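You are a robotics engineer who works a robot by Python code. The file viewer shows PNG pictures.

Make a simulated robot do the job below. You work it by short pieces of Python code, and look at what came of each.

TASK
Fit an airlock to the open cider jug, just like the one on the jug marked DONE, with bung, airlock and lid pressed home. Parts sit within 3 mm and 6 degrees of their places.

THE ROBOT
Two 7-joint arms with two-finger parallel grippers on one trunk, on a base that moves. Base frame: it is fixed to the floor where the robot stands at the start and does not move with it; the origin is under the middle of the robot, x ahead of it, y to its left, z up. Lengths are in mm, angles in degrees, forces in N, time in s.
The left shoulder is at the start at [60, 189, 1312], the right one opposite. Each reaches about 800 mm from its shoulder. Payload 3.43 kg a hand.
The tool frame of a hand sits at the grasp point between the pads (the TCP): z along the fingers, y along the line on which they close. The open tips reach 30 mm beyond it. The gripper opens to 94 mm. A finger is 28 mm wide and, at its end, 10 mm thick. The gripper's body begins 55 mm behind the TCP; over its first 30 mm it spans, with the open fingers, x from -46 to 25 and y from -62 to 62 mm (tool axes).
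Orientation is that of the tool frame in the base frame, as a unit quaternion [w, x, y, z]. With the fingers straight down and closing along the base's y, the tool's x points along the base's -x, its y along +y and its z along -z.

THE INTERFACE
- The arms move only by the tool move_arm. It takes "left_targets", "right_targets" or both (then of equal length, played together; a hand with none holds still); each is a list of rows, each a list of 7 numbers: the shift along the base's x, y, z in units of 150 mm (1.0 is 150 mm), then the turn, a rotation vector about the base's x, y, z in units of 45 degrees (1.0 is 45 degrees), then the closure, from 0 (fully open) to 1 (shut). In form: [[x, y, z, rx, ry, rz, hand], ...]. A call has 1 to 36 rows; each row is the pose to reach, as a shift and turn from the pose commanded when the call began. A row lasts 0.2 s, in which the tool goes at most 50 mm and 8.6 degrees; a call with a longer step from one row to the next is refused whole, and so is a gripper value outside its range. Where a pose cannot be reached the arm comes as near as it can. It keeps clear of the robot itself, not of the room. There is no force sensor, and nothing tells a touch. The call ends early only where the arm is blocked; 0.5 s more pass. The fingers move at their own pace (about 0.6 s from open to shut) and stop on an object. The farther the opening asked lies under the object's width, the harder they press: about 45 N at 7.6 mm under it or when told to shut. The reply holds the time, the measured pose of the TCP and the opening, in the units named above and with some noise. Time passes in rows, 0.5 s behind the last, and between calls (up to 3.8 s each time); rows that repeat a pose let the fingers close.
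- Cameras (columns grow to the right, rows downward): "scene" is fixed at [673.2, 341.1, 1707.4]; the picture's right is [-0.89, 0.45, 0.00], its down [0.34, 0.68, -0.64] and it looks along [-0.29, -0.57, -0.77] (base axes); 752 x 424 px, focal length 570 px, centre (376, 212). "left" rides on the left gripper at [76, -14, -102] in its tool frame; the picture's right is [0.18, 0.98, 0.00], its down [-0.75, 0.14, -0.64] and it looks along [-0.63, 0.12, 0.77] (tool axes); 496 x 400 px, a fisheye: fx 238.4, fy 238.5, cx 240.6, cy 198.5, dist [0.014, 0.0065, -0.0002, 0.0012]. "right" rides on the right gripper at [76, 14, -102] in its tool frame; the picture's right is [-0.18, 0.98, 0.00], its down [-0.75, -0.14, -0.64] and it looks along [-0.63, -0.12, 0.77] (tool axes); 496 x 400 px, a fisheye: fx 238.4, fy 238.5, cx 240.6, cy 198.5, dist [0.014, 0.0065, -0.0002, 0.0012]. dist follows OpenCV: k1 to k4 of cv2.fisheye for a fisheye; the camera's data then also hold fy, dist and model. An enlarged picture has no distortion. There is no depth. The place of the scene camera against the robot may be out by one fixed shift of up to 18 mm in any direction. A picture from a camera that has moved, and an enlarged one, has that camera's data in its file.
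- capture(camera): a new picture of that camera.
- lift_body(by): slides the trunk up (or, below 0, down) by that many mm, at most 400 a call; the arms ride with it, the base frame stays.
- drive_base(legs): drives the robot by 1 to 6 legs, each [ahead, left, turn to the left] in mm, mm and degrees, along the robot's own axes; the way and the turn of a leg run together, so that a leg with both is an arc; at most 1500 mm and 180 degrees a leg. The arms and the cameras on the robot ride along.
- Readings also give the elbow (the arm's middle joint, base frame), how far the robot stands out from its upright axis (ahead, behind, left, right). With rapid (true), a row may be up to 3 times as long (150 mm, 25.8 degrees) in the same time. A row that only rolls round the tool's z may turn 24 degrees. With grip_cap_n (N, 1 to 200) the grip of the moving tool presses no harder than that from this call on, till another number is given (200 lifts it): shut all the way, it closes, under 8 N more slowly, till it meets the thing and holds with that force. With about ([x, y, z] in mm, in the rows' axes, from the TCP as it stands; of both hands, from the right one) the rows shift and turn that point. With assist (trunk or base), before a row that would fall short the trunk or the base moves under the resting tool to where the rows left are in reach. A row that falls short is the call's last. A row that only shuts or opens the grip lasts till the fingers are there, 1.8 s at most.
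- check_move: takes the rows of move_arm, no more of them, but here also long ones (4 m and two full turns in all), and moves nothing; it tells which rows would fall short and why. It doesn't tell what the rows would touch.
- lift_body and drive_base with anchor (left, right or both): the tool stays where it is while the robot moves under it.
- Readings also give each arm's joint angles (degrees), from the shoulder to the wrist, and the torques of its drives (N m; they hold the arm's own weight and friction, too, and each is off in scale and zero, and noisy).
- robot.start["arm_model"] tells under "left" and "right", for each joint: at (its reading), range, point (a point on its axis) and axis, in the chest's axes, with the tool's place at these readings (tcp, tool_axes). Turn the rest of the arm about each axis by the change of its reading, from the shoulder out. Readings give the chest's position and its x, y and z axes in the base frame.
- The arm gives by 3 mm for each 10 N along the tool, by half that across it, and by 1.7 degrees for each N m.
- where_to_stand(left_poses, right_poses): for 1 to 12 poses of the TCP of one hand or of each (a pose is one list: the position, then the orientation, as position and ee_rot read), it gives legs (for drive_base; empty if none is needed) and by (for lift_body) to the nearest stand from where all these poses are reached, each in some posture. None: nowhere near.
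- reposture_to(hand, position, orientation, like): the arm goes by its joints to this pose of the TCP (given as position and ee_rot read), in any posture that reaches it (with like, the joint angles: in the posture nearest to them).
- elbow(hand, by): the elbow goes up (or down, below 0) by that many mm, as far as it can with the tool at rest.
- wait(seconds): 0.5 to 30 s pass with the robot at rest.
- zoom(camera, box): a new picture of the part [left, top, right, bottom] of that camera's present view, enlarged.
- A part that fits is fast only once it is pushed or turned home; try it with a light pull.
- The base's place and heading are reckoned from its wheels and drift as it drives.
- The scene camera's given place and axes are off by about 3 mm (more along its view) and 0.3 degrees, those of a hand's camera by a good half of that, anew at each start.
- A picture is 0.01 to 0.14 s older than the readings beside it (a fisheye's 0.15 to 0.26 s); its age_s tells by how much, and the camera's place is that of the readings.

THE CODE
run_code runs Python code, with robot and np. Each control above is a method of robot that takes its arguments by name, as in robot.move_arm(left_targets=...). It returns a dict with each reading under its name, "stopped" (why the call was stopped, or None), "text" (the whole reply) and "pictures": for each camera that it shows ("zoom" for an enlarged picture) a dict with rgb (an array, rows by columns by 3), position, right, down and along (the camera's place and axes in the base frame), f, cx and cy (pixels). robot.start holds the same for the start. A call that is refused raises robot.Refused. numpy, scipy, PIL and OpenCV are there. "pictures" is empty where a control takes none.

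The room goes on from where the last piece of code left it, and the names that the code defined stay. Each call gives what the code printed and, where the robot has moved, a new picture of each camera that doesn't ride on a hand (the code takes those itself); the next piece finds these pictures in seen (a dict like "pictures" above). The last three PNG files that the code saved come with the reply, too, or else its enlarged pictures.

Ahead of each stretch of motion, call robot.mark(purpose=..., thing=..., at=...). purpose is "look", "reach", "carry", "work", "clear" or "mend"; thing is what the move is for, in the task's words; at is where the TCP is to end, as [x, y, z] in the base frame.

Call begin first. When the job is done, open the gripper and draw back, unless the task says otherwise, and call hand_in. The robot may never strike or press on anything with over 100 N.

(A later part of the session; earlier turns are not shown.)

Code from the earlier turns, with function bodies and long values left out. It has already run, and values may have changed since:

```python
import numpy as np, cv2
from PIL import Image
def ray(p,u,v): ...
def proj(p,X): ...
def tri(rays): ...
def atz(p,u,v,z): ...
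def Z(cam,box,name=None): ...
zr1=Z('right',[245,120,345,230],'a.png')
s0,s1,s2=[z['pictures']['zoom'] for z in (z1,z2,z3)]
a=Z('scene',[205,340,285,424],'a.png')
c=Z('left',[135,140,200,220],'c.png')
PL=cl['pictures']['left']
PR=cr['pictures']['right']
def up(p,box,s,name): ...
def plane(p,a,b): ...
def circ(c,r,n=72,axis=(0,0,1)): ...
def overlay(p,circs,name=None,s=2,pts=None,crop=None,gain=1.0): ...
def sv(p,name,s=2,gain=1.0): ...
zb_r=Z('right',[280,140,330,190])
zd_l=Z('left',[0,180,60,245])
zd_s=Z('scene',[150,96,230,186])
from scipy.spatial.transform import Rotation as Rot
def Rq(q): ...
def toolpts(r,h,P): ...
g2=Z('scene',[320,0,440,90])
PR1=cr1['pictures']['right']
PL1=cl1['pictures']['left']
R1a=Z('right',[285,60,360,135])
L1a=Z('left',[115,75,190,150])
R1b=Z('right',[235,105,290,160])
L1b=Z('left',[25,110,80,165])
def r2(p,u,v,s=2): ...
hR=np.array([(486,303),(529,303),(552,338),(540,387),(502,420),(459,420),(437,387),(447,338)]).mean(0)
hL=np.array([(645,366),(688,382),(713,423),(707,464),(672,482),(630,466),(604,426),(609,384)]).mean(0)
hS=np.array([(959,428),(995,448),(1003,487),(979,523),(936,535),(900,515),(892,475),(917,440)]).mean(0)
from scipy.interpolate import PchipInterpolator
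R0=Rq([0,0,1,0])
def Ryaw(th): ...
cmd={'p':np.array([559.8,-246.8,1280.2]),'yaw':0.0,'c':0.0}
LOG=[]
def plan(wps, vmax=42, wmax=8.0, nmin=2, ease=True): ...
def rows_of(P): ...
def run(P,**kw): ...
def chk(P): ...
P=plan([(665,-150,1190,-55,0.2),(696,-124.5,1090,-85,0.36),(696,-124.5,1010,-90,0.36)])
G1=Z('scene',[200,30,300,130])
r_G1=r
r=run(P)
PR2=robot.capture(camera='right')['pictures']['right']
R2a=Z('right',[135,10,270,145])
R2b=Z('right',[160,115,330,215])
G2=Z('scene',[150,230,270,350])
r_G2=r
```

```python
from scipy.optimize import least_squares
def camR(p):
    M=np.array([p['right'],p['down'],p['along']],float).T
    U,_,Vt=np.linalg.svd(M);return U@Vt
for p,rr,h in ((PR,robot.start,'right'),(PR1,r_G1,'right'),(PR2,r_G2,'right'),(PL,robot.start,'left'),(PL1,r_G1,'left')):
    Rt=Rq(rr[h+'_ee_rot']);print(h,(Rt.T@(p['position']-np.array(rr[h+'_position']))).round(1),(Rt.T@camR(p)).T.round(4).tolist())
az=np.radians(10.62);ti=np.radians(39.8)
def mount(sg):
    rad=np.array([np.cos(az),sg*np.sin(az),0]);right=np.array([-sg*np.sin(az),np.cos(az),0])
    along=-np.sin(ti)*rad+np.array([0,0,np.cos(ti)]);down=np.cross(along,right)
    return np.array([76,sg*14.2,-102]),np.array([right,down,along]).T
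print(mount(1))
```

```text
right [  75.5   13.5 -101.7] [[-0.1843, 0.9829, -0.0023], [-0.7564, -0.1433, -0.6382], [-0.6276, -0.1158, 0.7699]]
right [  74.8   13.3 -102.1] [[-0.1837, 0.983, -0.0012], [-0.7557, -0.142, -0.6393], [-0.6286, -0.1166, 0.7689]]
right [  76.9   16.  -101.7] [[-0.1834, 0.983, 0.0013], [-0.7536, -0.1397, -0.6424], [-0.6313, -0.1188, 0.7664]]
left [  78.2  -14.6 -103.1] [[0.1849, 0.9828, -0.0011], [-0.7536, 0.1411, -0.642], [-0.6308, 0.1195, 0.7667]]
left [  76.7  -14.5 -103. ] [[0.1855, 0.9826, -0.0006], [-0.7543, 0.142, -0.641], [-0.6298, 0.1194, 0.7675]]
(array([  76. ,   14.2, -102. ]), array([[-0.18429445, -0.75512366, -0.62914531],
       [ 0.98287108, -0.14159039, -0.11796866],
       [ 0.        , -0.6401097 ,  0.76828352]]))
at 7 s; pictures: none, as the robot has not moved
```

```python
MP={'right':mount(1),'left':mount(-1)}
def toolpose(p,h='right'):
    t,M=MP[h];Rt=camR(p)@M.T;return np.array(p['position'])-Rt@t,Rt
def px(u,v,s=2): return ((u+.5)/s-.5,(v+.5)/s-.5)
# obs: (name, cam, view id, picture, (u,v), sigma px(1x))
OB=[]
def ob(n,cam,vid,p,u,v,sg=0.7,s=2): OB.append((n,cam,vid,p,px(u,v,s),sg))
ob('lid','right','R1',R1a,*hR,.4);ob('lid','left','L1',L1a,*hL,.4);ob('lid','scene','S',s0,*hS,.4)
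ob('lid','right','R2',R2a,*np.array([(278,430),(326,430),(368,471),(378,527),(353,565),(307,565),(266,527),(253,471)]).mean(0),.5)
ob('bung','right','R1',R1a,216,804);ob('bung','left','L1',L1a,374,746);ob('bung','scene','S',s0,490,352);ob('bung','right','R2',R2a,769,778);ob('bung','right','R0',zb_r,493,727)
ob('float','right','R1',R1a,209,477,1);ob('float','left','L1',L1a,287,421,1);ob('float','scene','S',s0,805,163,1);ob('float','right','R2',R2a,422,882,1);ob('float','right','R0',zb_r,484,388,1)
ob('mouth','right','R1',R1b,471,517,1.5);ob('mouth','left','L1',L1b,1518-992,553,1.5);ob('mouth','scene','S',s2,692,163,1);ob('mouth','right','R0',zr1,277,861,1)
ob('blk1','right','R1',R1a,615,647);ob('blk1','left','L1',L1a,761,733);ob('blk1','scene','S',s0,714,675);ob('blk1','right','R2',R2a,556,257,1)
ob('blk2','right','R1',R1a,453,671);ob('blk2','left','L1',L1a,603,702);ob('blk2','right','R2',R2a,606,506,1)
ob('blk3','left','L1',L1a,759,873,1.5);ob('blk3','scene','S',s0,541,748);ob('blk3','right','R2',R2a,770,209,1)
ob('blk4','right','R1',R1a,441,827);ob('blk4','right','R2',R2a,797,472,1)
ob('tube','right','R1',R1a,620,836);ob('tube','scene','S',s0,549,512);ob('tube','right','R2',R2a,656,388,1);ob('tube','left','L0',c,198,382,1,1)
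ob('dlid','scene','S',zd_s,645.9,134,.5);ob('dlid','left','L0',zd_l,155,696,1)
ob('blk1b','right','R1',R1a,572,609,2);ob('blk1b','left','L1',L1a,791,684,2);ob('blk1b','scene','S',s0,735,727,1.5)
# tool-fixed points: (kind, params, cam, picture, tool pose view picture, uv, sigma)
TB=[]
def tb(kind,par,cam,p,pt,u,v,sg=0.7,h='right',s=2): TB.append((kind,par,cam,p,pt,px(u,v,s),sg,h))
for par,uv in zip([(-1,0),(-1,1),(1,1),(1,0)],[(220,540),(311,538),(606,508),(729,487)]): tb('screw',par,'right',PR2,PR2,*uv,0.7)
tb('screw',(1,0),'scene',G2,PR2,522,556);tb('screw',(-1,0),'scene',G2,PR2,952,385);tb('screw',(-1,1),'scene',G2,PR2,856,424)
tb('tip',(1,-1,60.3),'right',R2b,PR2,181,438,1);tb('tip',(-1,-1,60.3),'right',R2b,PR2,250,630,2);tb('tip',(1,1,60.3),'right',R2b,PR2,726,342,1)
tb('tip',(1,-1,60.3),'scene',G2,PR2,986,616,1);tb('tip',(1,1,60.3),'scene',G2,PR2,681,741,1.5)
tb('tip',(-1,-1,94.2),'scene',G1,PR1,546,365,1.5)
tb('tip',(-1,-1,94.2),'scene',g2,PR,458,355,1.5);tb('tip',(1,-1,94.2),'scene',g2,PR,625,307,1.5)
tb('tip',(1,1,94.2),'right',R1a,PR1,310,947,1.5)
tb('fscrew',(-1,94.2),'scene',G1,PR1,725,313);tb('fscrew',(1,94.2),'scene',G1,PR1,837,280)
tb('fscrew',(-1,94.2),'scene',g2,PR,856,239);tb('fscrew',(1,94.2),'scene',g2,PR,962,208)
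def corr(p,cam,cc,dv=None):
    q=dict(p);R=camR(p);t=np.array(p['position'],float)
    c6=cc[cam];t=t+R@c6[:3];R=R@Rot.from_rotvec(np.radians(c6[3:])).as_matrix()
    if dv is not None:
        t=t+dv[:3];R=Rot.from_rotvec(np.radians(dv[3:])).as_matrix()@R
    q['position']=t;q['right'],q['down'],q['along']=R.T;return q
def pre(X,b):  # post-drive frame -> pre-drive frame
    return Rot.from_euler('z',b[2],degrees=True).apply(X)+np.array([b[0],b[1],0])
def BA(verbose=True):
    names=sorted({o[0] for o in OB});vids=sorted({o[2] for o in OB if o[1]!='scene'})
    X0=[tri([ray(o[3],*o[4]) for o in OB if o[0]==n])[0] for n in names]
    x0=np.r_[np.zeros(21),[25,37,20,-62,14,30,9,62,-48],np.zeros(6*len(vids)),np.ravel(X0)]
    def un(x):
        cc={'scene':x[:6],'right':x[6:12],'left':x[12:18]};b=x[18:21];g=x[21:30]
        dv={v:x[30+6*i:36+6*i] for i,v in enumerate(vids)};k=30+6*len(vids)
        return cc,b,g,dv,{n:x[k+3*i:k+3*i+3] for i,n in enumerate(names)}
    def res(x):
        cc,b,g,dv,X=un(x);R=[]
        for n,cam,vid,p,uv,sg in OB:
            Y=X[n]
            if vid in('R0','L0'): Y=pre(Y,b)
            R+=list((proj(corr(p,cam,cc,dv.get(vid)),Y)[0]-uv)/sg)
        for kind,par,cam,p,pt,uv,sg,h in TB:
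            T,Rt=toolpose(pt,h)
            if kind=='screw': L=[g[0],par[0]*g[1+par[1]],g[3]]
            elif kind=='tip': L=[par[0]*g[4],par[1]*par[2]/2,g[5]]
            else: L=[par[0]*g[6],g[7],g[8]]
            Y=T+Rt@np.array(L)
            if pt is PR and cam=='scene': Y=Rot.from_euler('z',-b[2],degrees=True).apply(Y-np.array([b[0],b[1],0]))
            R+=list((proj(corr(p,cam,cc),Y)[0]-uv)/sg)
        R+=list(cc['scene'][:3]/9)+list(cc['scene'][3:]/0.3)
        for h in('right','left'):R+=list(cc[h][:3]/1.5)+list(cc[h][3:]/0.17)
        R+=list(b/[4,4,.3])+[(g[4]-14)/.5,(g[5]-30)/.7,(g[0]-25)/2,(g[7]-63)/3]
        for v in vids:R+=list(dv[v][:3]/0.3)+list(dv[v][3:]/0.04)
        return np.array(R)
    s=least_squares(res,x0);cc,b,g,dv,X=un(s.x)
    cov=np.linalg.inv(s.jac.T@s.jac);sd=un(np.sqrt(np.diag(cov)))
    if verbose:
        print('cost',s.cost)
        for k in cc:print(k,cc[k].round(2),sd[0][k].round(2))
        print('base',b.round(2),'g',g.round(1))
        for n in names:print(n,X[n].round(1),sd[4][n].round(1))
        rr=s.fun[:2*(len(OB)+len(TB))].reshape(-1,2)
        for o,e in zip(OB+TB,rr):
            if np.abs(e).max()>1.8:print(' big',o[0],o[1],o[2],e.round(1))
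    return cc,b,g,dv,X
CC,BB,GG,DV,XX=BA()
```

```text
cost 32.838721737279506
scene [ 0.25  6.47  7.83  0.07 -0.28  0.24] [1.45 1.99 0.93 0.13 0.11 0.07]
right [ 0.19 -1.43  0.88  0.08 -0.03  0.03] [0.18 0.45 0.6  0.07 0.06 0.07]
left [ 0.01  0.02  2.73 -0.03 -0.04 -0.04] [1.03 1.09 0.88 0.1  0.1  0.11]
base [-1.27  0.38 -0.08] g [ 23.3  39.6  21.6 -62.4  13.8  29.1   7.5  64.  -49. ]
blk1 [676.8 -36.2 859.6] [0.3 0.4 1.1]
blk1b [676.6 -36.2 831.3] [0.5 0.6 1.6]
blk2 [675.6 -71.4 860.1] [0.3 0.4 1.2]
blk3 [712.4 -37.3 860. ] [0.3 0.4 1.2]
blk4 [710.6 -72.6 861.2] [0.4 0.4 1.4]
bung [ 695.8 -123.9  860.8] [0.3 0.4 1.1]
dlid [ 641.5 -370.1 1158.7] [0.4 1.2 1.1]
float [ 621.  -127.7  873.9] [0.3 0.4 1. ]
lid [617.9 -61.2 842.7] [0.3 0.4 1. ]
mouth [ 629.9 -228.9 1055.7] [0.4 0.4 0.9]
tube [693.8 -54.1 919.6] [0.3 0.4 1. ]
 big mouth right R0 [-0.2  2.1]
 big tip (1, 1, 60.3) right [-3.1  0.9]
 big tip (1, -1, 60.3) scene [-2.4  0.7]
 big tip (1, 1, 60.3) scene [ 2.1 -0.4]
at 7 s; pictures: none, as the robot has not moved
```

```python
def K(p,cam='right',vid=None): return corr(p,cam,CC,DV.get(vid))
def Kpre(p,cam,vid):
    q=K(p,cam,vid);Ri=Rot.from_euler('z',-BB[2],degrees=True)
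    q['position']=Ri.apply(q['position']-np.array([BB[0],BB[1],0]))
    for k in('right','down','along'):q[k]=Ri.apply(q[k])
    return q
def zr_on_axis(p,xy,u,v,r=None,s=2):
    # height at which the ray through (u,v) is r from the axis (near side), or nearest to it
    o,d=ray(p,*px(u,v,s));w=o[:2]-np.array(xy);A=d[:2]@d[:2];B=w@d[:2]
    t=-B/A;dist=np.linalg.norm(w+t*d[:2])
    if r is None: return round(o[2]+t*d[2],1),round(dist,1)
    h=np.sqrt(max(r*r-dist*dist,0)/A);return round(o[2]+(t-h)*d[2],1),round(o[2]+(t+h)*d[2],1)
D=XX['dlid'][:2];B=XX['bung'][:2];A=XX['tube'][:2];F=XX['float'][:2];L=XX['lid'][:2];J=XX['mouth'][:2]
CD=[((*D,1158.7),24),((*D,1147),24.5),((*D,1068),17.5),((*D,1056),18.5),((*D,1054),20.5),((*D,1068),7.5),((*D,1092),21),((*D,1097),12.3),((*D,1138),12.3)]
overlay(K(zd_s,'scene'),CD,'a.png',gain=1.3,crop=(200,0,520,424),s=3)
overlay(Kpre(zd_l,'left','L0'),CD,'b.png',gain=1.1,crop=(0,100,400,400),s=3)
CP=[((*B,860.8),17.5),((*B,848.8),18.5),((*B,831),13.5),((*F,873.9),12),((*F,831),12.3),((*A,941),22),((*A,882),21),((*A,860),7.5),((*L,842.7),24),((*L,831),24.5)]
overlay(K(a,'scene'),CP,'c.png',gain=1.5,s=2)
```

```text
at 7 s; pictures: a.png, b.png, c.png
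```

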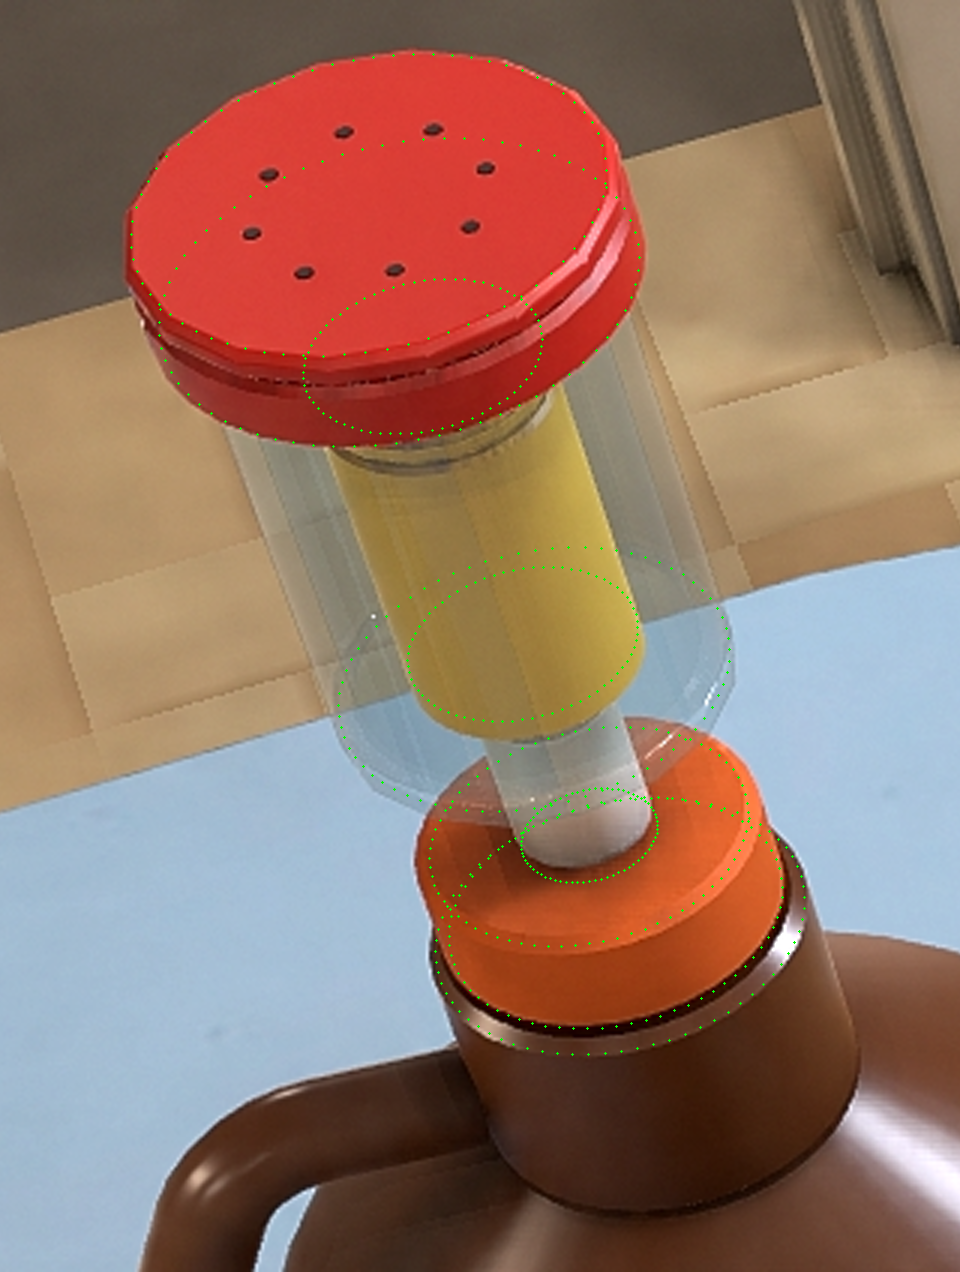

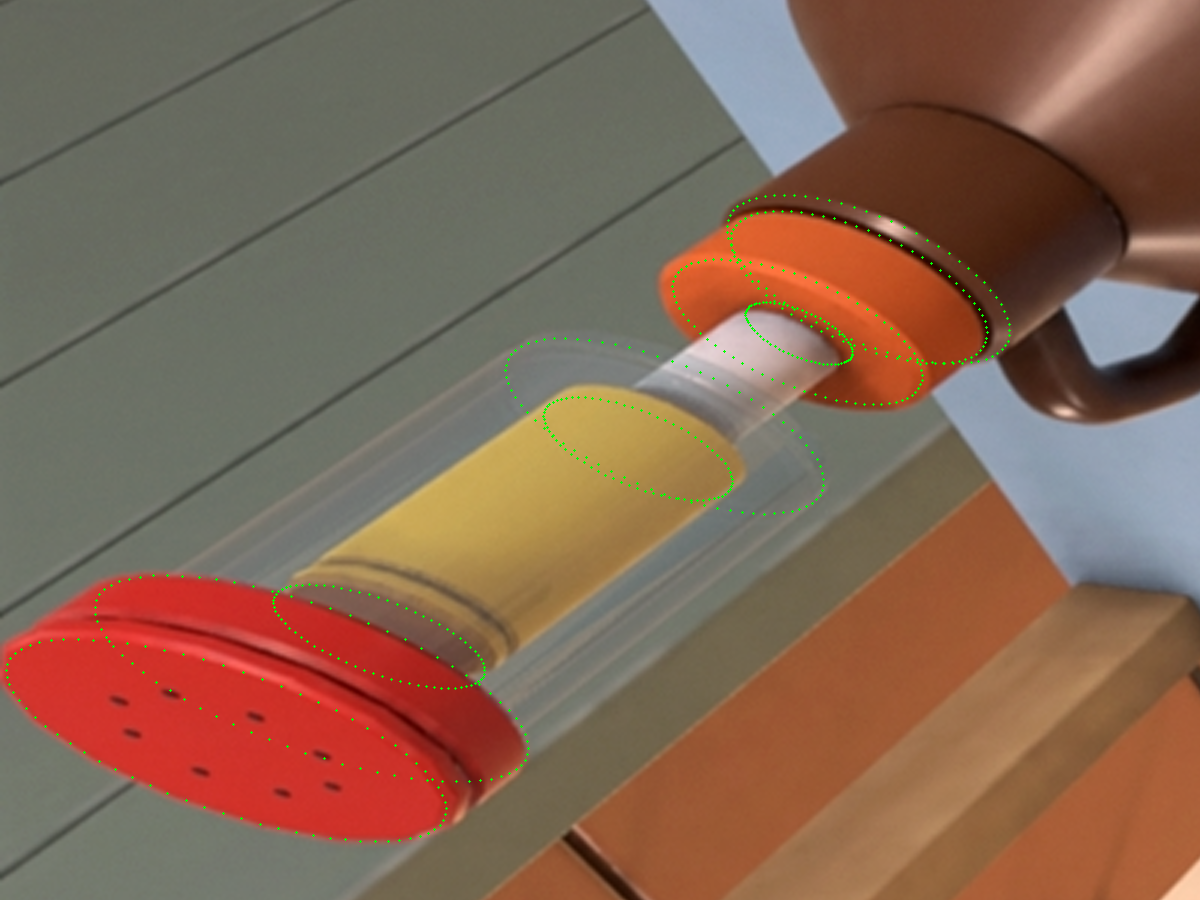

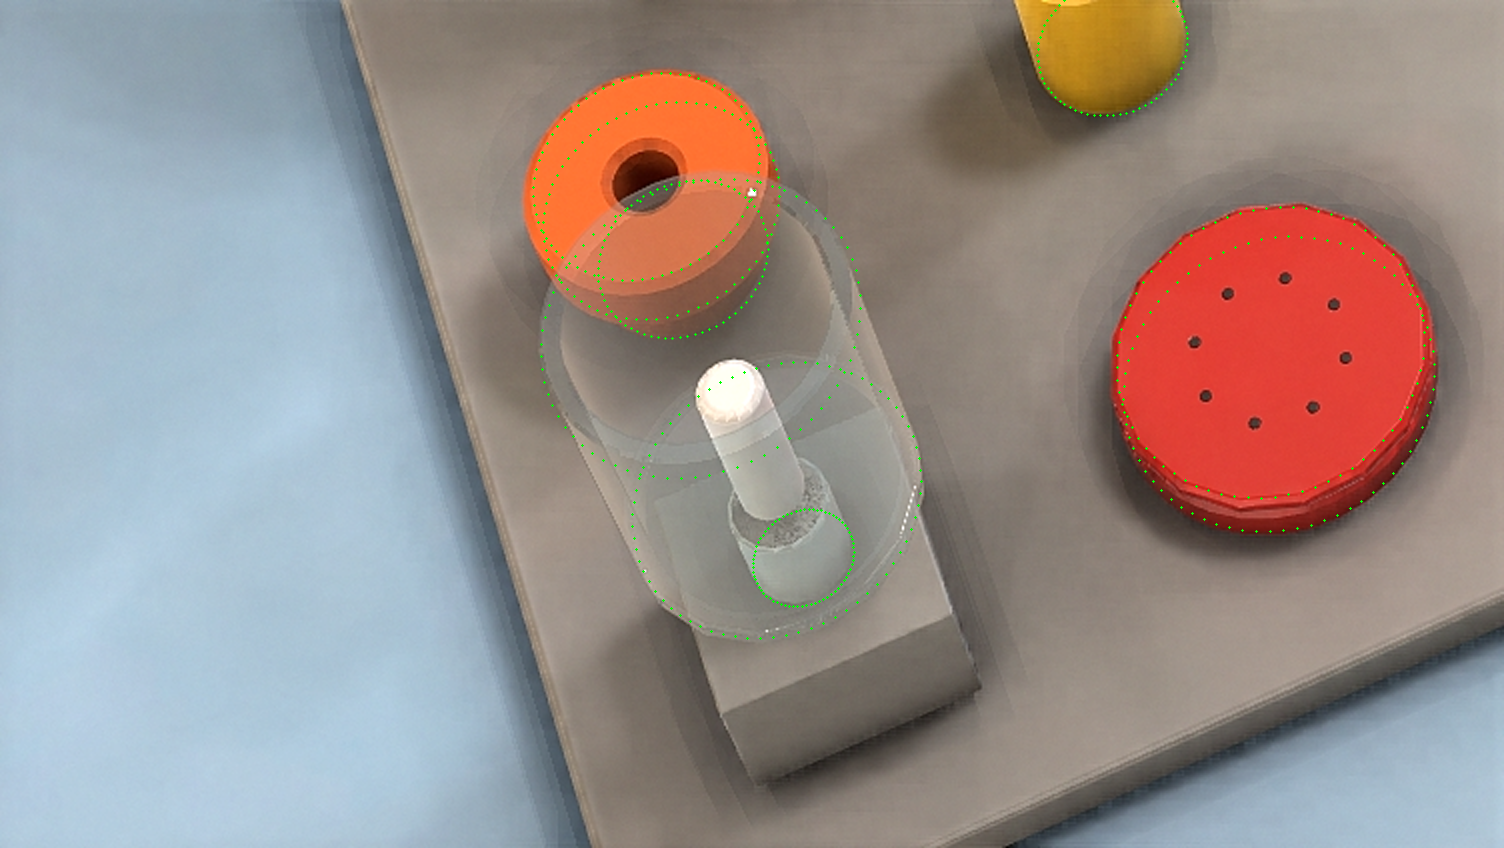

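```python
def snap(name=None):
    p=robot.capture(camera='right')['pictures']['right']
    T,Rt=toolpose(p);e=Rot.from_matrix(Rt@Ryaw(cmd['yaw']).T).as_rotvec(degrees=True)
    print(' cam-derived TCP',T.round(1),'minus cmd',(T-cmd['p']).round(1),'rot',e.round(2))
    if name: sv(p,name)
    return p,T,Rt
_,T,Rt=snap()
off=T-cmd['p']
tgt=np.array([695.8,-123.9,879.5])-off*0.7
P=plan([(*tgt,-90,0.36)],vmax=36)
r=run(P)
PR3,T,Rt=snap('a.png');r3=r
R3a=Z('right',[170,110,310,230]);overlay(K(R3a),CP,'b.png',gain=1.5)
```

```text
cam-derived TCP [ 694.  -124.1 1011.6] minus cmd [-2.   0.4  1.6] rot [ 0.17  0.27 -0.19]
t 8.0 stopped None rows 5 
 cmd [ 697.2 -124.2  878.4] -90.0 meas [695.5, -125.7, 879.7] d [-1.7 -1.5  1.3] rot err [-0.    0.16 -0.24] w 60.5 
 q [-7.9, 76.8, 13.2, 63.7, 0.0, 26.4, 98.1] tau [-0.53, -18.17, -8.52, -2.58, 0.04, -0.11, 0.04] chest [177.1, -0.1, 1311.9]
 cam-derived TCP [ 696.1 -124.4  880.3] minus cmd [-1.2 -0.2  1.9] rot [-0.12  0.07 -0.16]
at 8 s; pictures: scene, a.png, b.png
```

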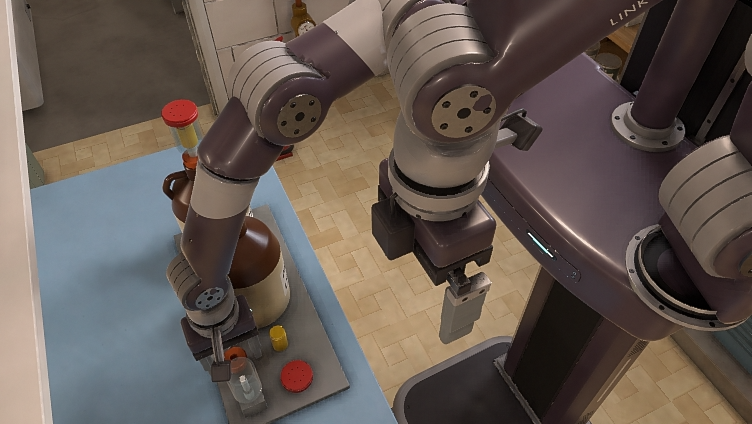

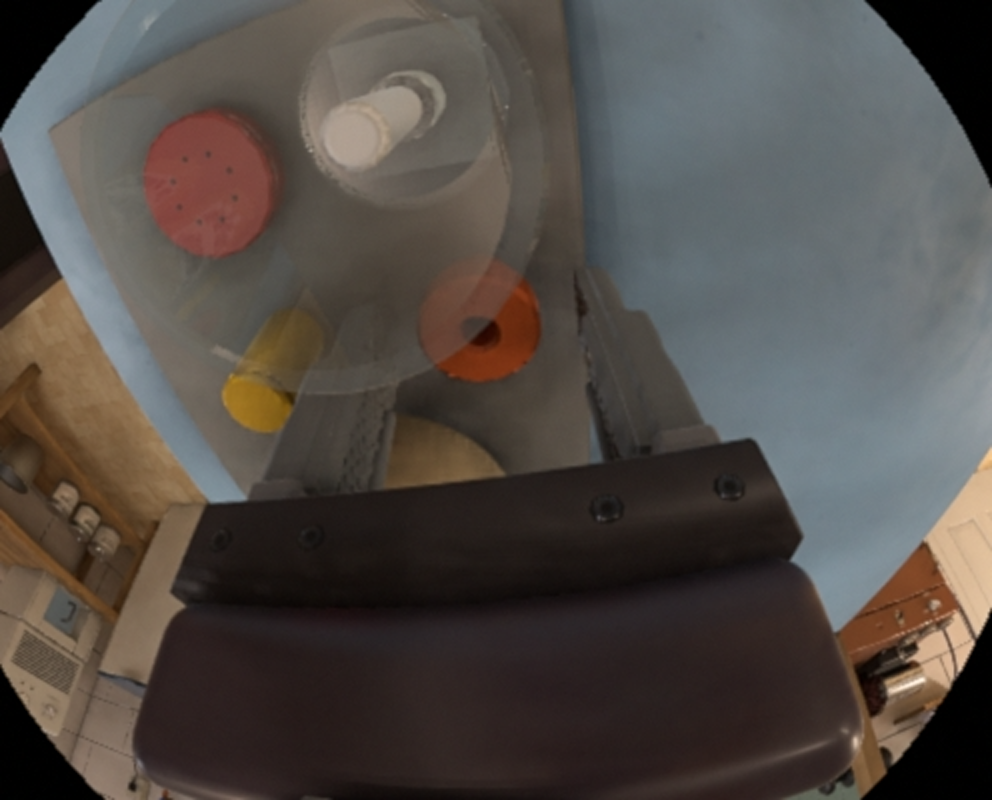

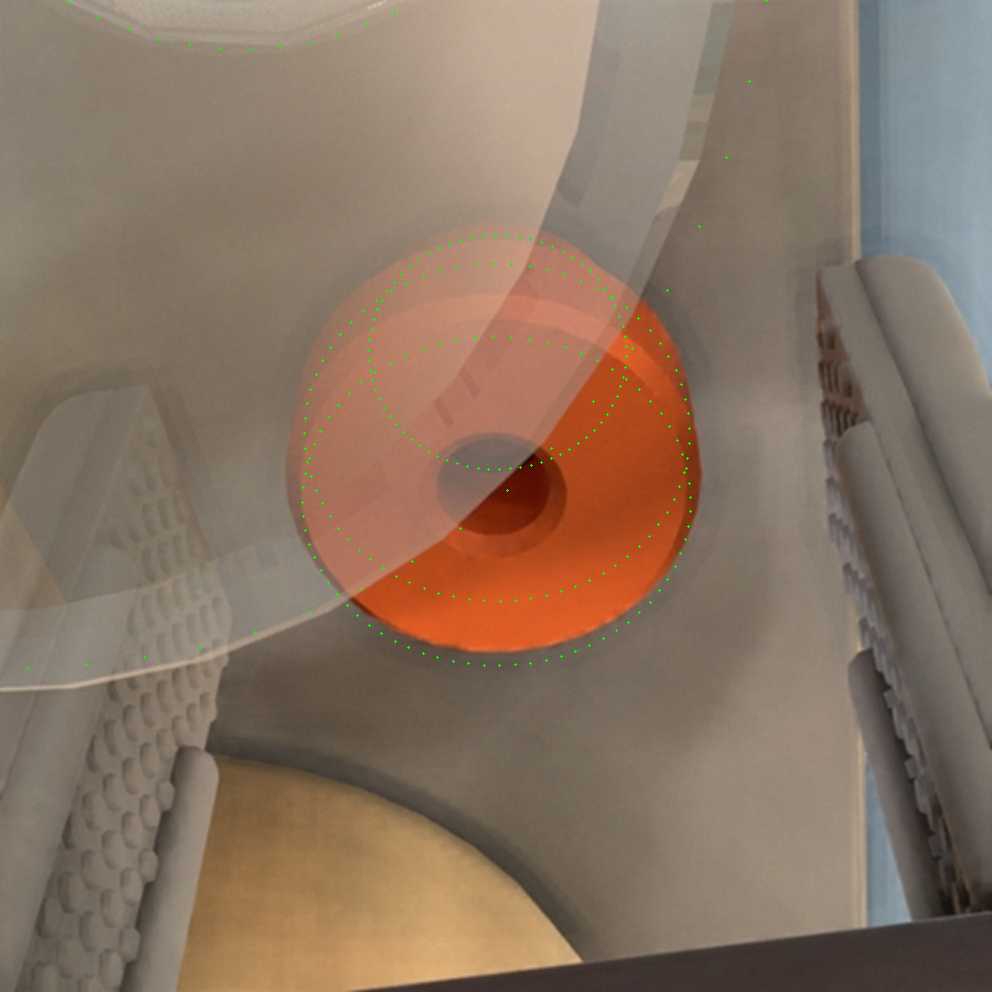

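```python
R3b=Z('right',[60,30,210,225]);sv(R3b,'a.png',2,1.7)
G3=Z('scene',[205,320,295,410]);sv(G3,'b.png',2,1.7)
```

```text
at 8 s; pictures: a.png, b.png
```

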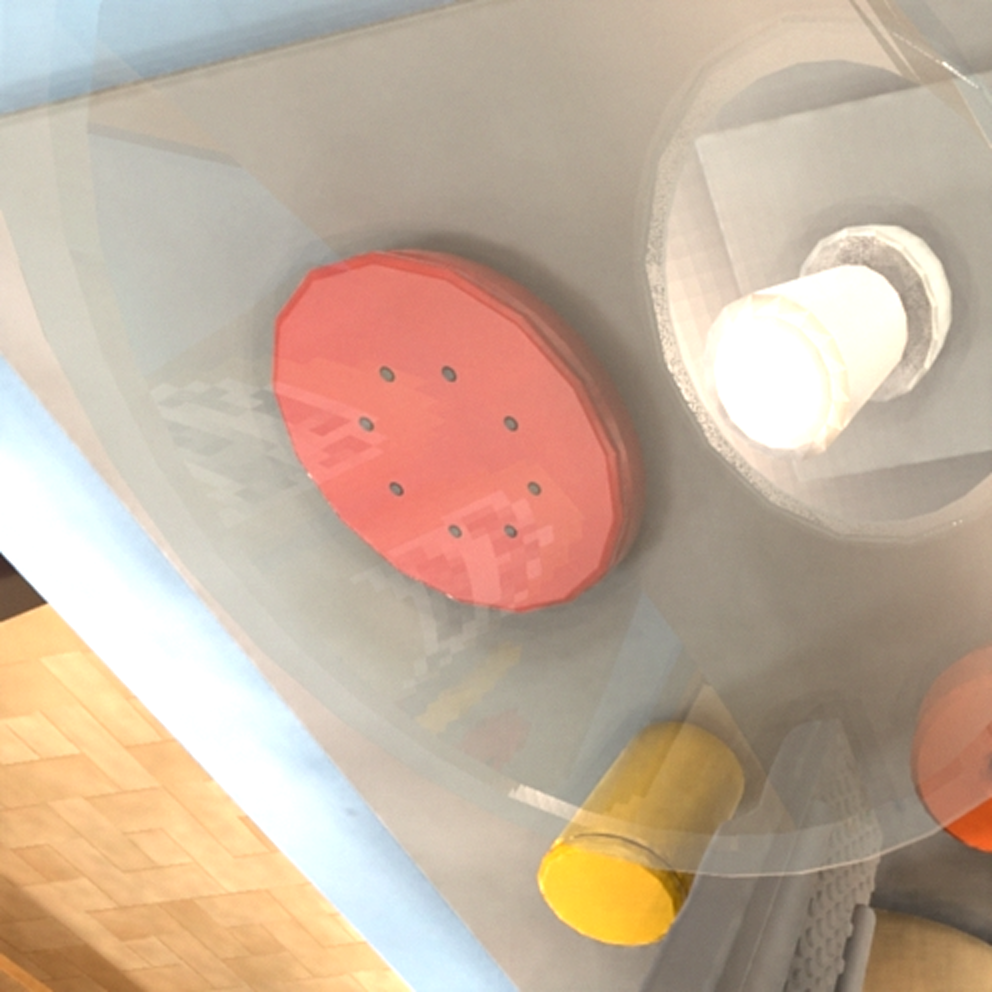

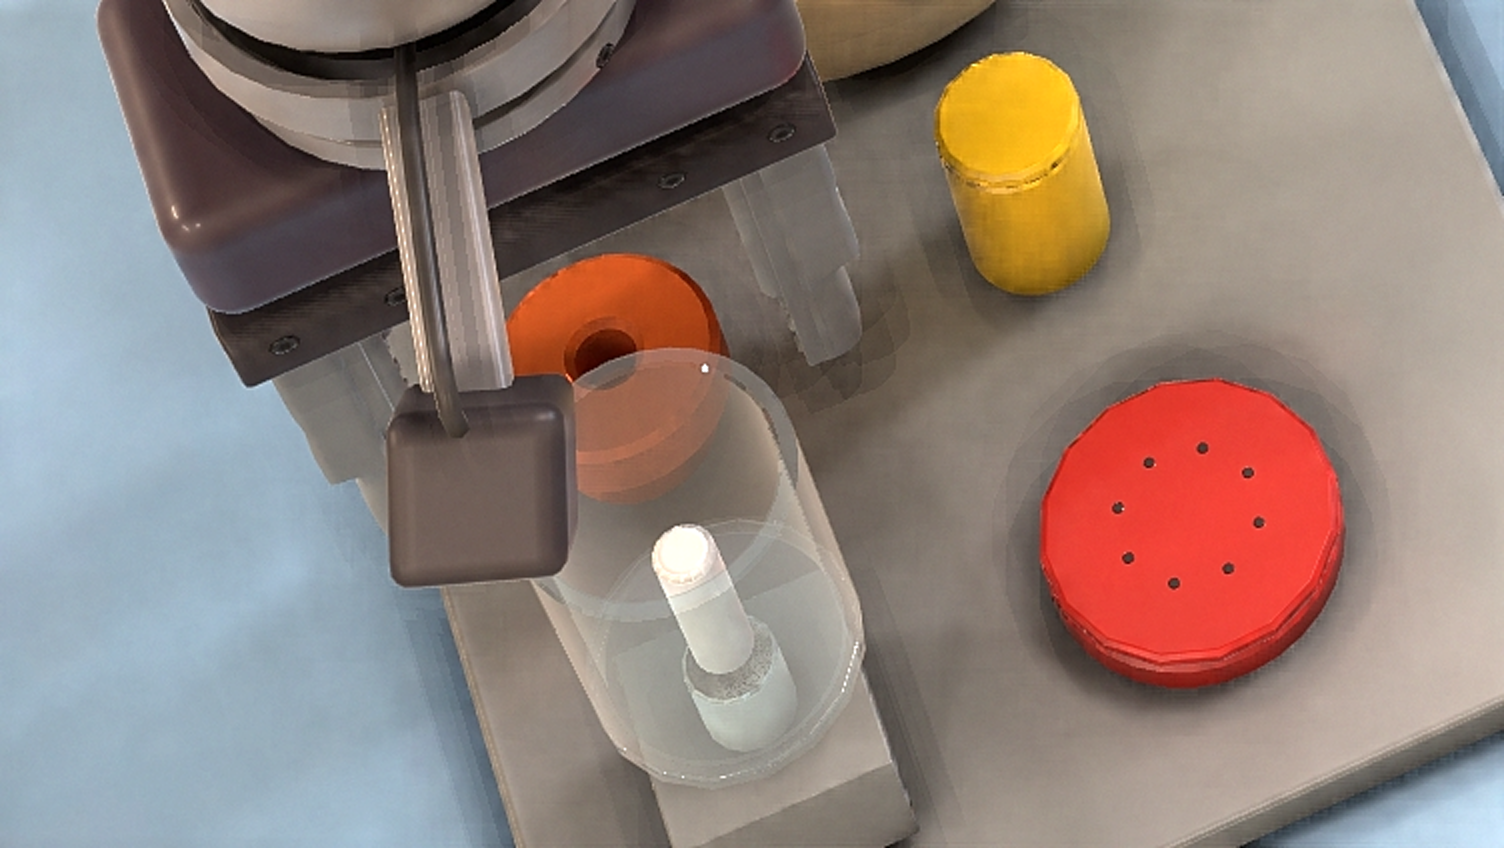

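```python
def diagc(h):
    h=np.array(h,float);return tri([(np.r_[h[i],0],np.r_[(h[i+4]-h[i])/np.linalg.norm(h[i+4]-h[i]),0]) for i in range(4)]+[(np.zeros(3)+[*h.mean(0),0],np.array([0,0,1.]))][:0])[0][:2]
OB[:]=[o for o in OB if not(o[0]=='lid' and o[2]=='R2')]
ob('lid','right','R2',R2a,*diagc([(278,430),(326,430),(368,471),(378,527),(353,565),(307,565),(266,527),(253,471)]),.5)
ob('lid','right','R3',R3b,*diagc([(387,374),(449,374),(511,423),(534,489),(510,531),(455,531),(396,489),(366,424)]),.5)
ob('bung','right','R3',R3a,502,495,1);ob('float','right','R3',R3b,610,895,1.2);ob('tube','right','R3',R3b,768,382,2.5);ob('blk1','right','R3',R3b,695,140,1)
tb('screw',(1,0),'scene',G3,PR3,284,346);tb('screw',(-1,0),'scene',G3,PR3,780,133);tb('screw',(-1,1),'scene',G3,PR3,671,181)
tb('tip',(1,-1,61.5),'scene',G3,PR3,809,366,1.5)
for i,t in enumerate(TB):
    if t[0]=='tip':
        w={60.3:61.5,94.2:95.4}.get(t[1][2],t[1][2]);TB[i]=(t[0],(t[1][0],t[1][1],w),*t[2:])
VID={id(PR):'R0',id(PR1):'R1',id(PR2):'R2',id(PR3):'R3'}
def BA(verbose=True):
    names=sorted({o[0] for o in OB});vids=sorted({o[2] for o in OB if o[1]!='scene'}|set(VID.values()))
    X0=[tri([ray(o[3],*o[4]) for o in OB if o[0]==n])[0] for n in names]
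    x0=np.r_[np.zeros(21),[25,37,20,-62,14,30,9,62,-48],np.zeros(6*len(vids)),np.ravel(X0)]
    def un(x):
        cc={'scene':x[:6],'right':x[6:12],'left':x[12:18]};b=x[18:21];g=x[21:30]
        dv={v:x[30+6*i:36+6*i] for i,v in enumerate(vids)};k=30+6*len(vids)
        return cc,b,g,dv,{n:x[k+3*i:k+3*i+3] for i,n in enumerate(names)}
    Z6={'right':np.zeros(6)}
    def res(x):
        cc,b,g,dv,X=un(x);R=[]
        for n,cam,vid,p,uv,sg in OB:
            Y=X[n]
            if vid in('R0','L0'): Y=pre(Y,b)
            R+=list((proj(corr(p,cam,cc,dv.get(vid)),Y)[0]-uv)/sg)
        for kind,par,cam,p,pt,uv,sg,h in TB:
            T,Rt=toolpose(corr(pt,'right',Z6,dv[VID[id(pt)]]) if cam=='scene' else pt,h)
            if kind=='screw': L=[g[0],par[0]*g[1+par[1]],g[3]]
            elif kind=='tip': L=[par[0]*g[4],par[1]*par[2]/2,g[5]]
            else: L=[par[0]*g[6],g[7],g[8]]
            Y=T+Rt@np.array(L)
            if pt is PR and cam=='scene': Y=Rot.from_euler('z',-b[2],degrees=True).apply(Y-np.array([b[0],b[1],0]))
            R+=list((proj(corr(p,cam,cc),Y)[0]-uv)/sg)
        R+=list(cc['scene'][:3]/9)+list(cc['scene'][3:]/0.3)
        for h in('right','left'):R+=list(cc[h][:3]/1.5)+list(cc[h][3:]/0.17)
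        R+=list(b/[4,4,.3])+[(g[4]-14)/.5,(g[5]-30)/.7,(g[0]-25)/2,(g[7]-63)/3]
        for v in vids:R+=list(dv[v][:3]/0.5)+list(dv[v][3:]/0.08)
        return np.array(R)
    s=least_squares(res,x0);cc,b,g,dv,X=un(s.x)
    cov=np.linalg.inv(s.jac.T@s.jac);sd=un(np.sqrt(np.diag(cov)))
    if verbose:
        print('cost',s.cost)
        for k in cc:print(k,cc[k].round(2),sd[0][k].round(2))
        print('base',b.round(2),'g',g.round(1))
        for v in vids:print(v,dv[v].round(2))
        for n in names:print(n,X[n].round(1),sd[4][n].round(1))
        rr=s.fun[:2*(len(OB)+len(TB))].reshape(-1,2)
        for o,e in zip(OB+TB,rr):
            if np.abs(e).max()>1.8:print(' big',o[0],o[1],o[2],e.round(1))
    return cc,b,g,dv,X
CC,BB,GG,DV,XX=BA()
def truetool(p,vid): return toolpose(corr(p,'right',{'right':np.zeros(6)},DV.get(vid)))
T,Rt=truetool(PR3,'R3');print(T,'bung top in tool',Rt.T@(XX['bung']-T))
```

```text
cost 51.38703249052095
scene [-0.34  4.73  7.36 -0.04 -0.21  0.14] [1.53 1.99 1.3  0.12 0.11 0.09]
right [-0.28 -1.12 -0.93  0.09  0.09 -0.01] [0.18 0.48 0.6  0.08 0.07 0.08]
left [ 0.45  0.24  1.88 -0.02  0.06 -0.04] [1.1  1.12 0.96 0.11 0.11 0.12]
base [-1.29  0.03 -0.02] g [ 24.9  39.3  21.4 -64.4  13.8  29.6   7.5  63.6 -49.1]
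L0 [ 0.04  0.04  0.06  0.   -0.02  0.01]
L1 [ 0.11  0.04 -0.21  0.    0.02  0.01]
R0 [-0.02 -0.04  0.09 -0.03  0.01 -0.  ]
R1 [-0.09  0.01 -0.1   0.04 -0.02 -0.01]
R2 [-0.57  0.21  0.19  0.11 -0.17 -0.  ]
R3 [ 0.54 -0.25 -0.01 -0.09  0.23  0.02]
blk1 [676.1 -34.8 860.4] [0.4 0.4 1. ]
blk1b [675.9 -34.9 831.9] [0.6 0.7 1.6]
blk2 [675.1 -70.1 860.4] [0.5 0.5 1.1]
blk3 [711.9 -35.8 861. ] [0.5 0.5 1.2]
blk4 [710.3 -71.3 861.4] [0.5 0.5 1.3]
bung [ 695.9 -123.   860.2] [0.4 0.5 1. ]
dlid [ 641.4 -369.3 1158.7] [0.5 1.5 1.3]
float [ 620.6 -126.8  873.6] [0.4 0.5 0.9]
lid [617.3 -60.  842.9] [0.4 0.4 0.9]
mouth [ 629.8 -228.4 1055.6] [0.4 0.4 0.8]
tube [693.1 -52.8 920.4] [0.4 0.4 0.9]
 big bung scene S [-3.2  1.7]
 big bung right R3 [-3.   0.5]
[ 696.22747425 -124.79517338  880.44709567] bung top in tool [ 1.84889138 -0.21598271 20.26321423]
at 8 s; pictures: none, as the robot has not moved
```

```python
robot.mark(purpose='reach',thing='bung',at=[696,-123.3,879])
g=cmd['p']+[-0.2,1.3,-1.5]
r=run(np.array([[*g,-90,0.42],[*g,-90,1.0]]))
PR4,T4,Rt4=snap()
if 33<r['right_gripper_width']<40:
    robot.mark(purpose='carry',thing='bung',at=[630,-228.4,1118])
    o=np.array([1.4,0,-1.6])
    P=plan([(*(np.array([696,-123.3,960])+o),-88,1),(*(np.array([690,-130,1060])+o),-62,1),(*(np.array([660,-180,1128])+o),-28,1),(*(np.array([630.3,-228.4,1119])+o),0,1)])
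    r=run(P)
    PR5,T,Rt=snap('a.png')
    R5a=Z('right',[170,90,310,230]);G5=Z('scene',[185,165,275,255])
    sv(R5a,'b.png',2,1.5);sv(G5,'c.png',2,1.6)
```

```text
t 9.1 stopped None rows 2 
 cmd [ 697.  -122.9  876.9] -90.0 meas [696.4, -123.4, 878.5] d [-0.6 -0.5  1.6] rot err [ 0.08  0.24 -0.32] w 36.5 
 q [-8.2, 77.1, 13.1, 63.5, 0.0, 26.6, 98.3] tau [-0.57, -17.83, -8.96, -3.13, -0.03, -0.06, 0.08] chest [177.0, -0.2, 1311.9]
 cam-derived TCP [ 696.2 -121.3  878.4] minus cmd [-0.8  1.5  1.5] rot [-0.06  0.34 -0.2 ]
t 13.0 stopped None rows 17 
 cmd [ 631.7 -228.4 1117.4] 0.0 meas [630.2, -230.5, 1118.5] d [-1.5 -2.1  1.1] rot err [-0.11  0.34 -0.23] w 36.5 
 q [5.9, 29.9, 17.0, 99.7, -0.2, 33.5, -5.7] tau [-0.15, -13.47, -8.75, -3.53, -0.05, -0.03, 0.06] chest [176.6, -0.5, 1311.9]
 cam-derived TCP [ 629.9 -230.1 1119.5] minus cmd [-1.8 -1.7  2.1] rot [-0.09  0.1  -0.05]
at 13 s; pictures: scene, a.png, b.png, c.png
```

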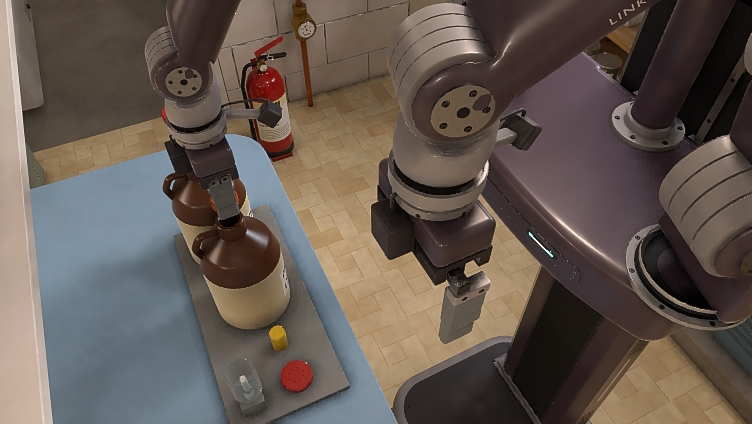

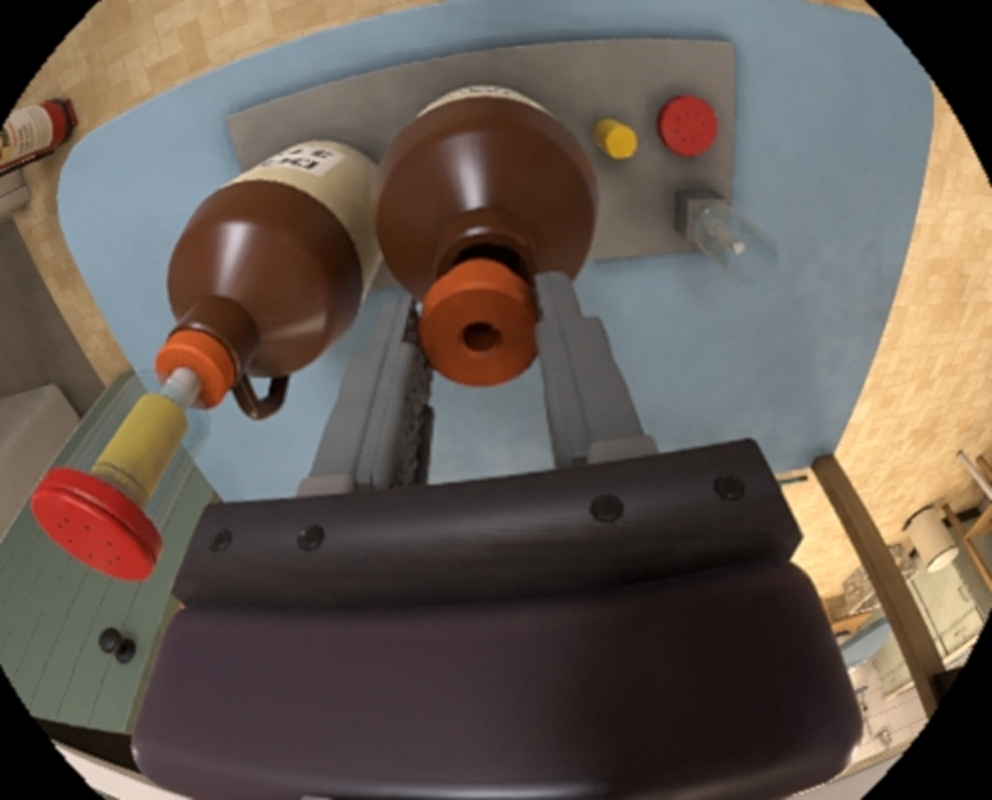

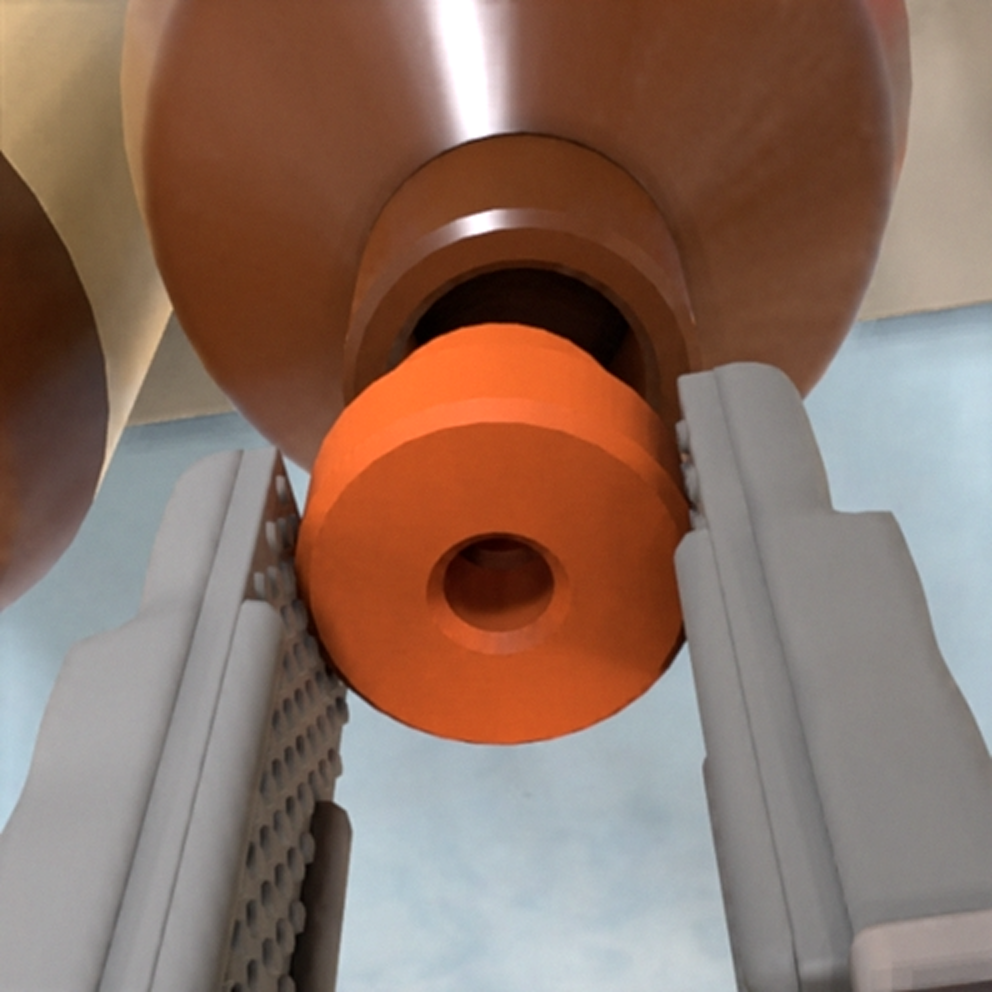

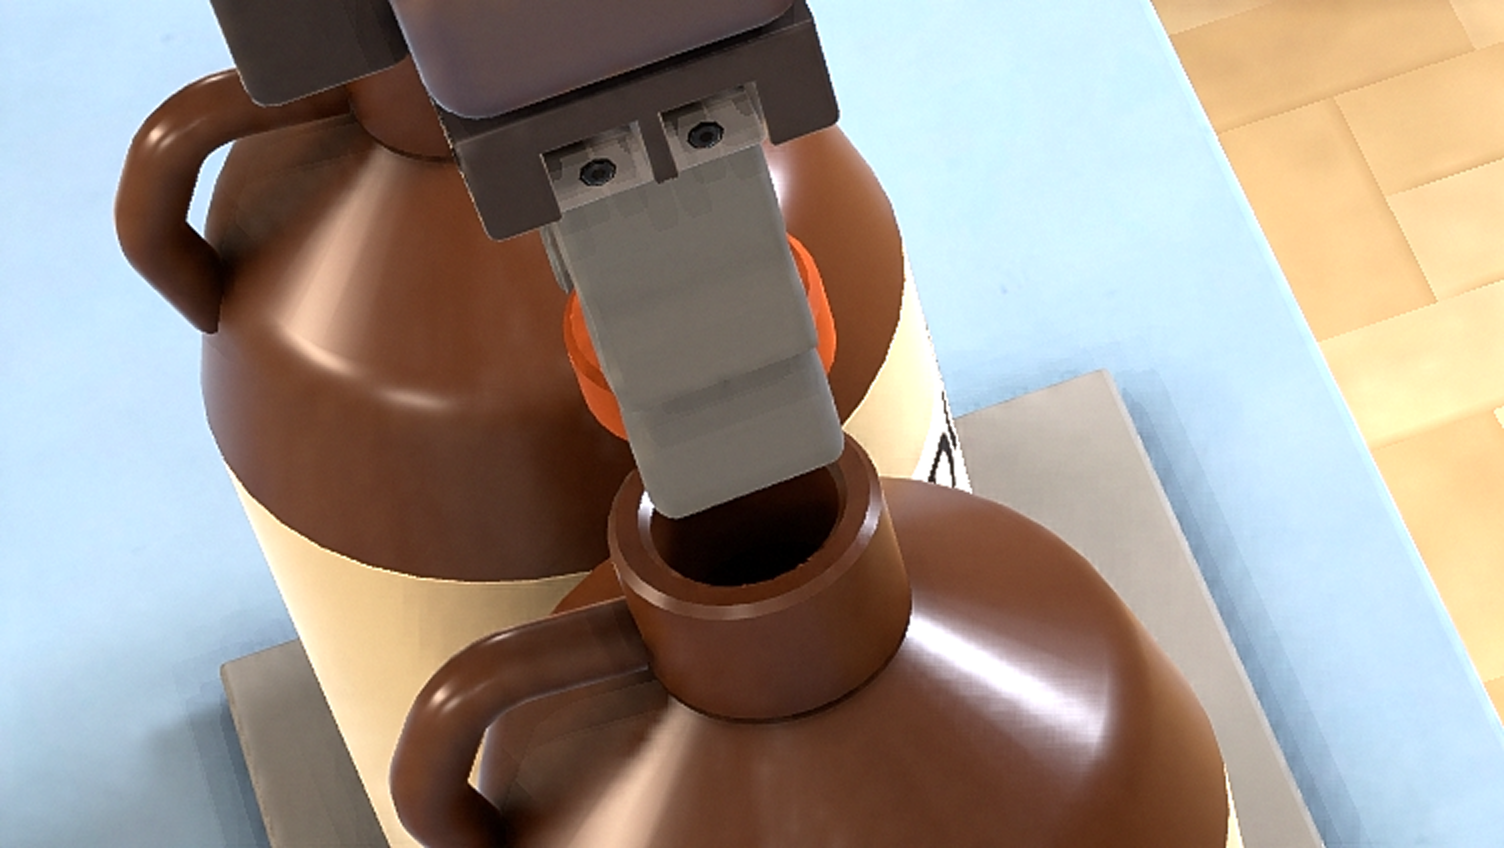

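```python
def facing(p,xy,z0,z1,hw=28,sc=16,gain=1.5,grid=True):
    xy=np.array(xy[:2],float);d=xy-np.array(p['position'])[:2];d/=np.linalg.norm(d);e=np.array([d[1],-d[0]])  # e: to the right as seen
    us=np.arange(-hw*sc,hw*sc+1)/sc;zs=z1-np.arange(0,(z1-z0)*sc+1)/sc
    U,Zz=np.meshgrid(us,zs);X=np.stack([xy[0]+U*e[0],xy[1]+U*e[1],Zz],-1).reshape(-1,3)
    uv=proj(p,X).reshape(*U.shape,2).astype(np.float32)
    im=cv2.remap(p['rgb'],uv[...,0],uv[...,1],cv2.INTER_CUBIC);raw=im.copy()
    im=np.clip(im*gain,0,255).astype(np.uint8)
    if grid:
        for u in range(-int(hw//5)*5,hw+1,5):
            x=int((u+hw)*sc);im[::6,x]=(0,255,255) if u==0 else (0,255,0);cv2.putText(im,str(u),(x-10,14),0,.45,(255,255,0),1)
        for z in range(int(np.ceil(z0/10))*10,int(z1)+1,10):
            y=int((z1-z)*sc);im[min(y,im.shape[0]-1),:25]=(255,255,0);cv2.putText(im,str(z),(0,y-3),0,.45,(255,255,0),1)
    return im,raw,us,zs,e
J=XX['mouth'][:2]
im1,raw1,us,zs,e1=facing(K(R5a),J,990,1140,sc=10);im2,raw2,us2,zs2,e2=facing(K(G5,'scene'),J,990,1140,sc=10)
Image.fromarray(np.hstack([im1,im2])).save('a.png');print(e1,e2)
```

```text
[-0.16247107 -0.98671331] [-0.99712008  0.07583898]
at 13 s; pictures: a.png
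```

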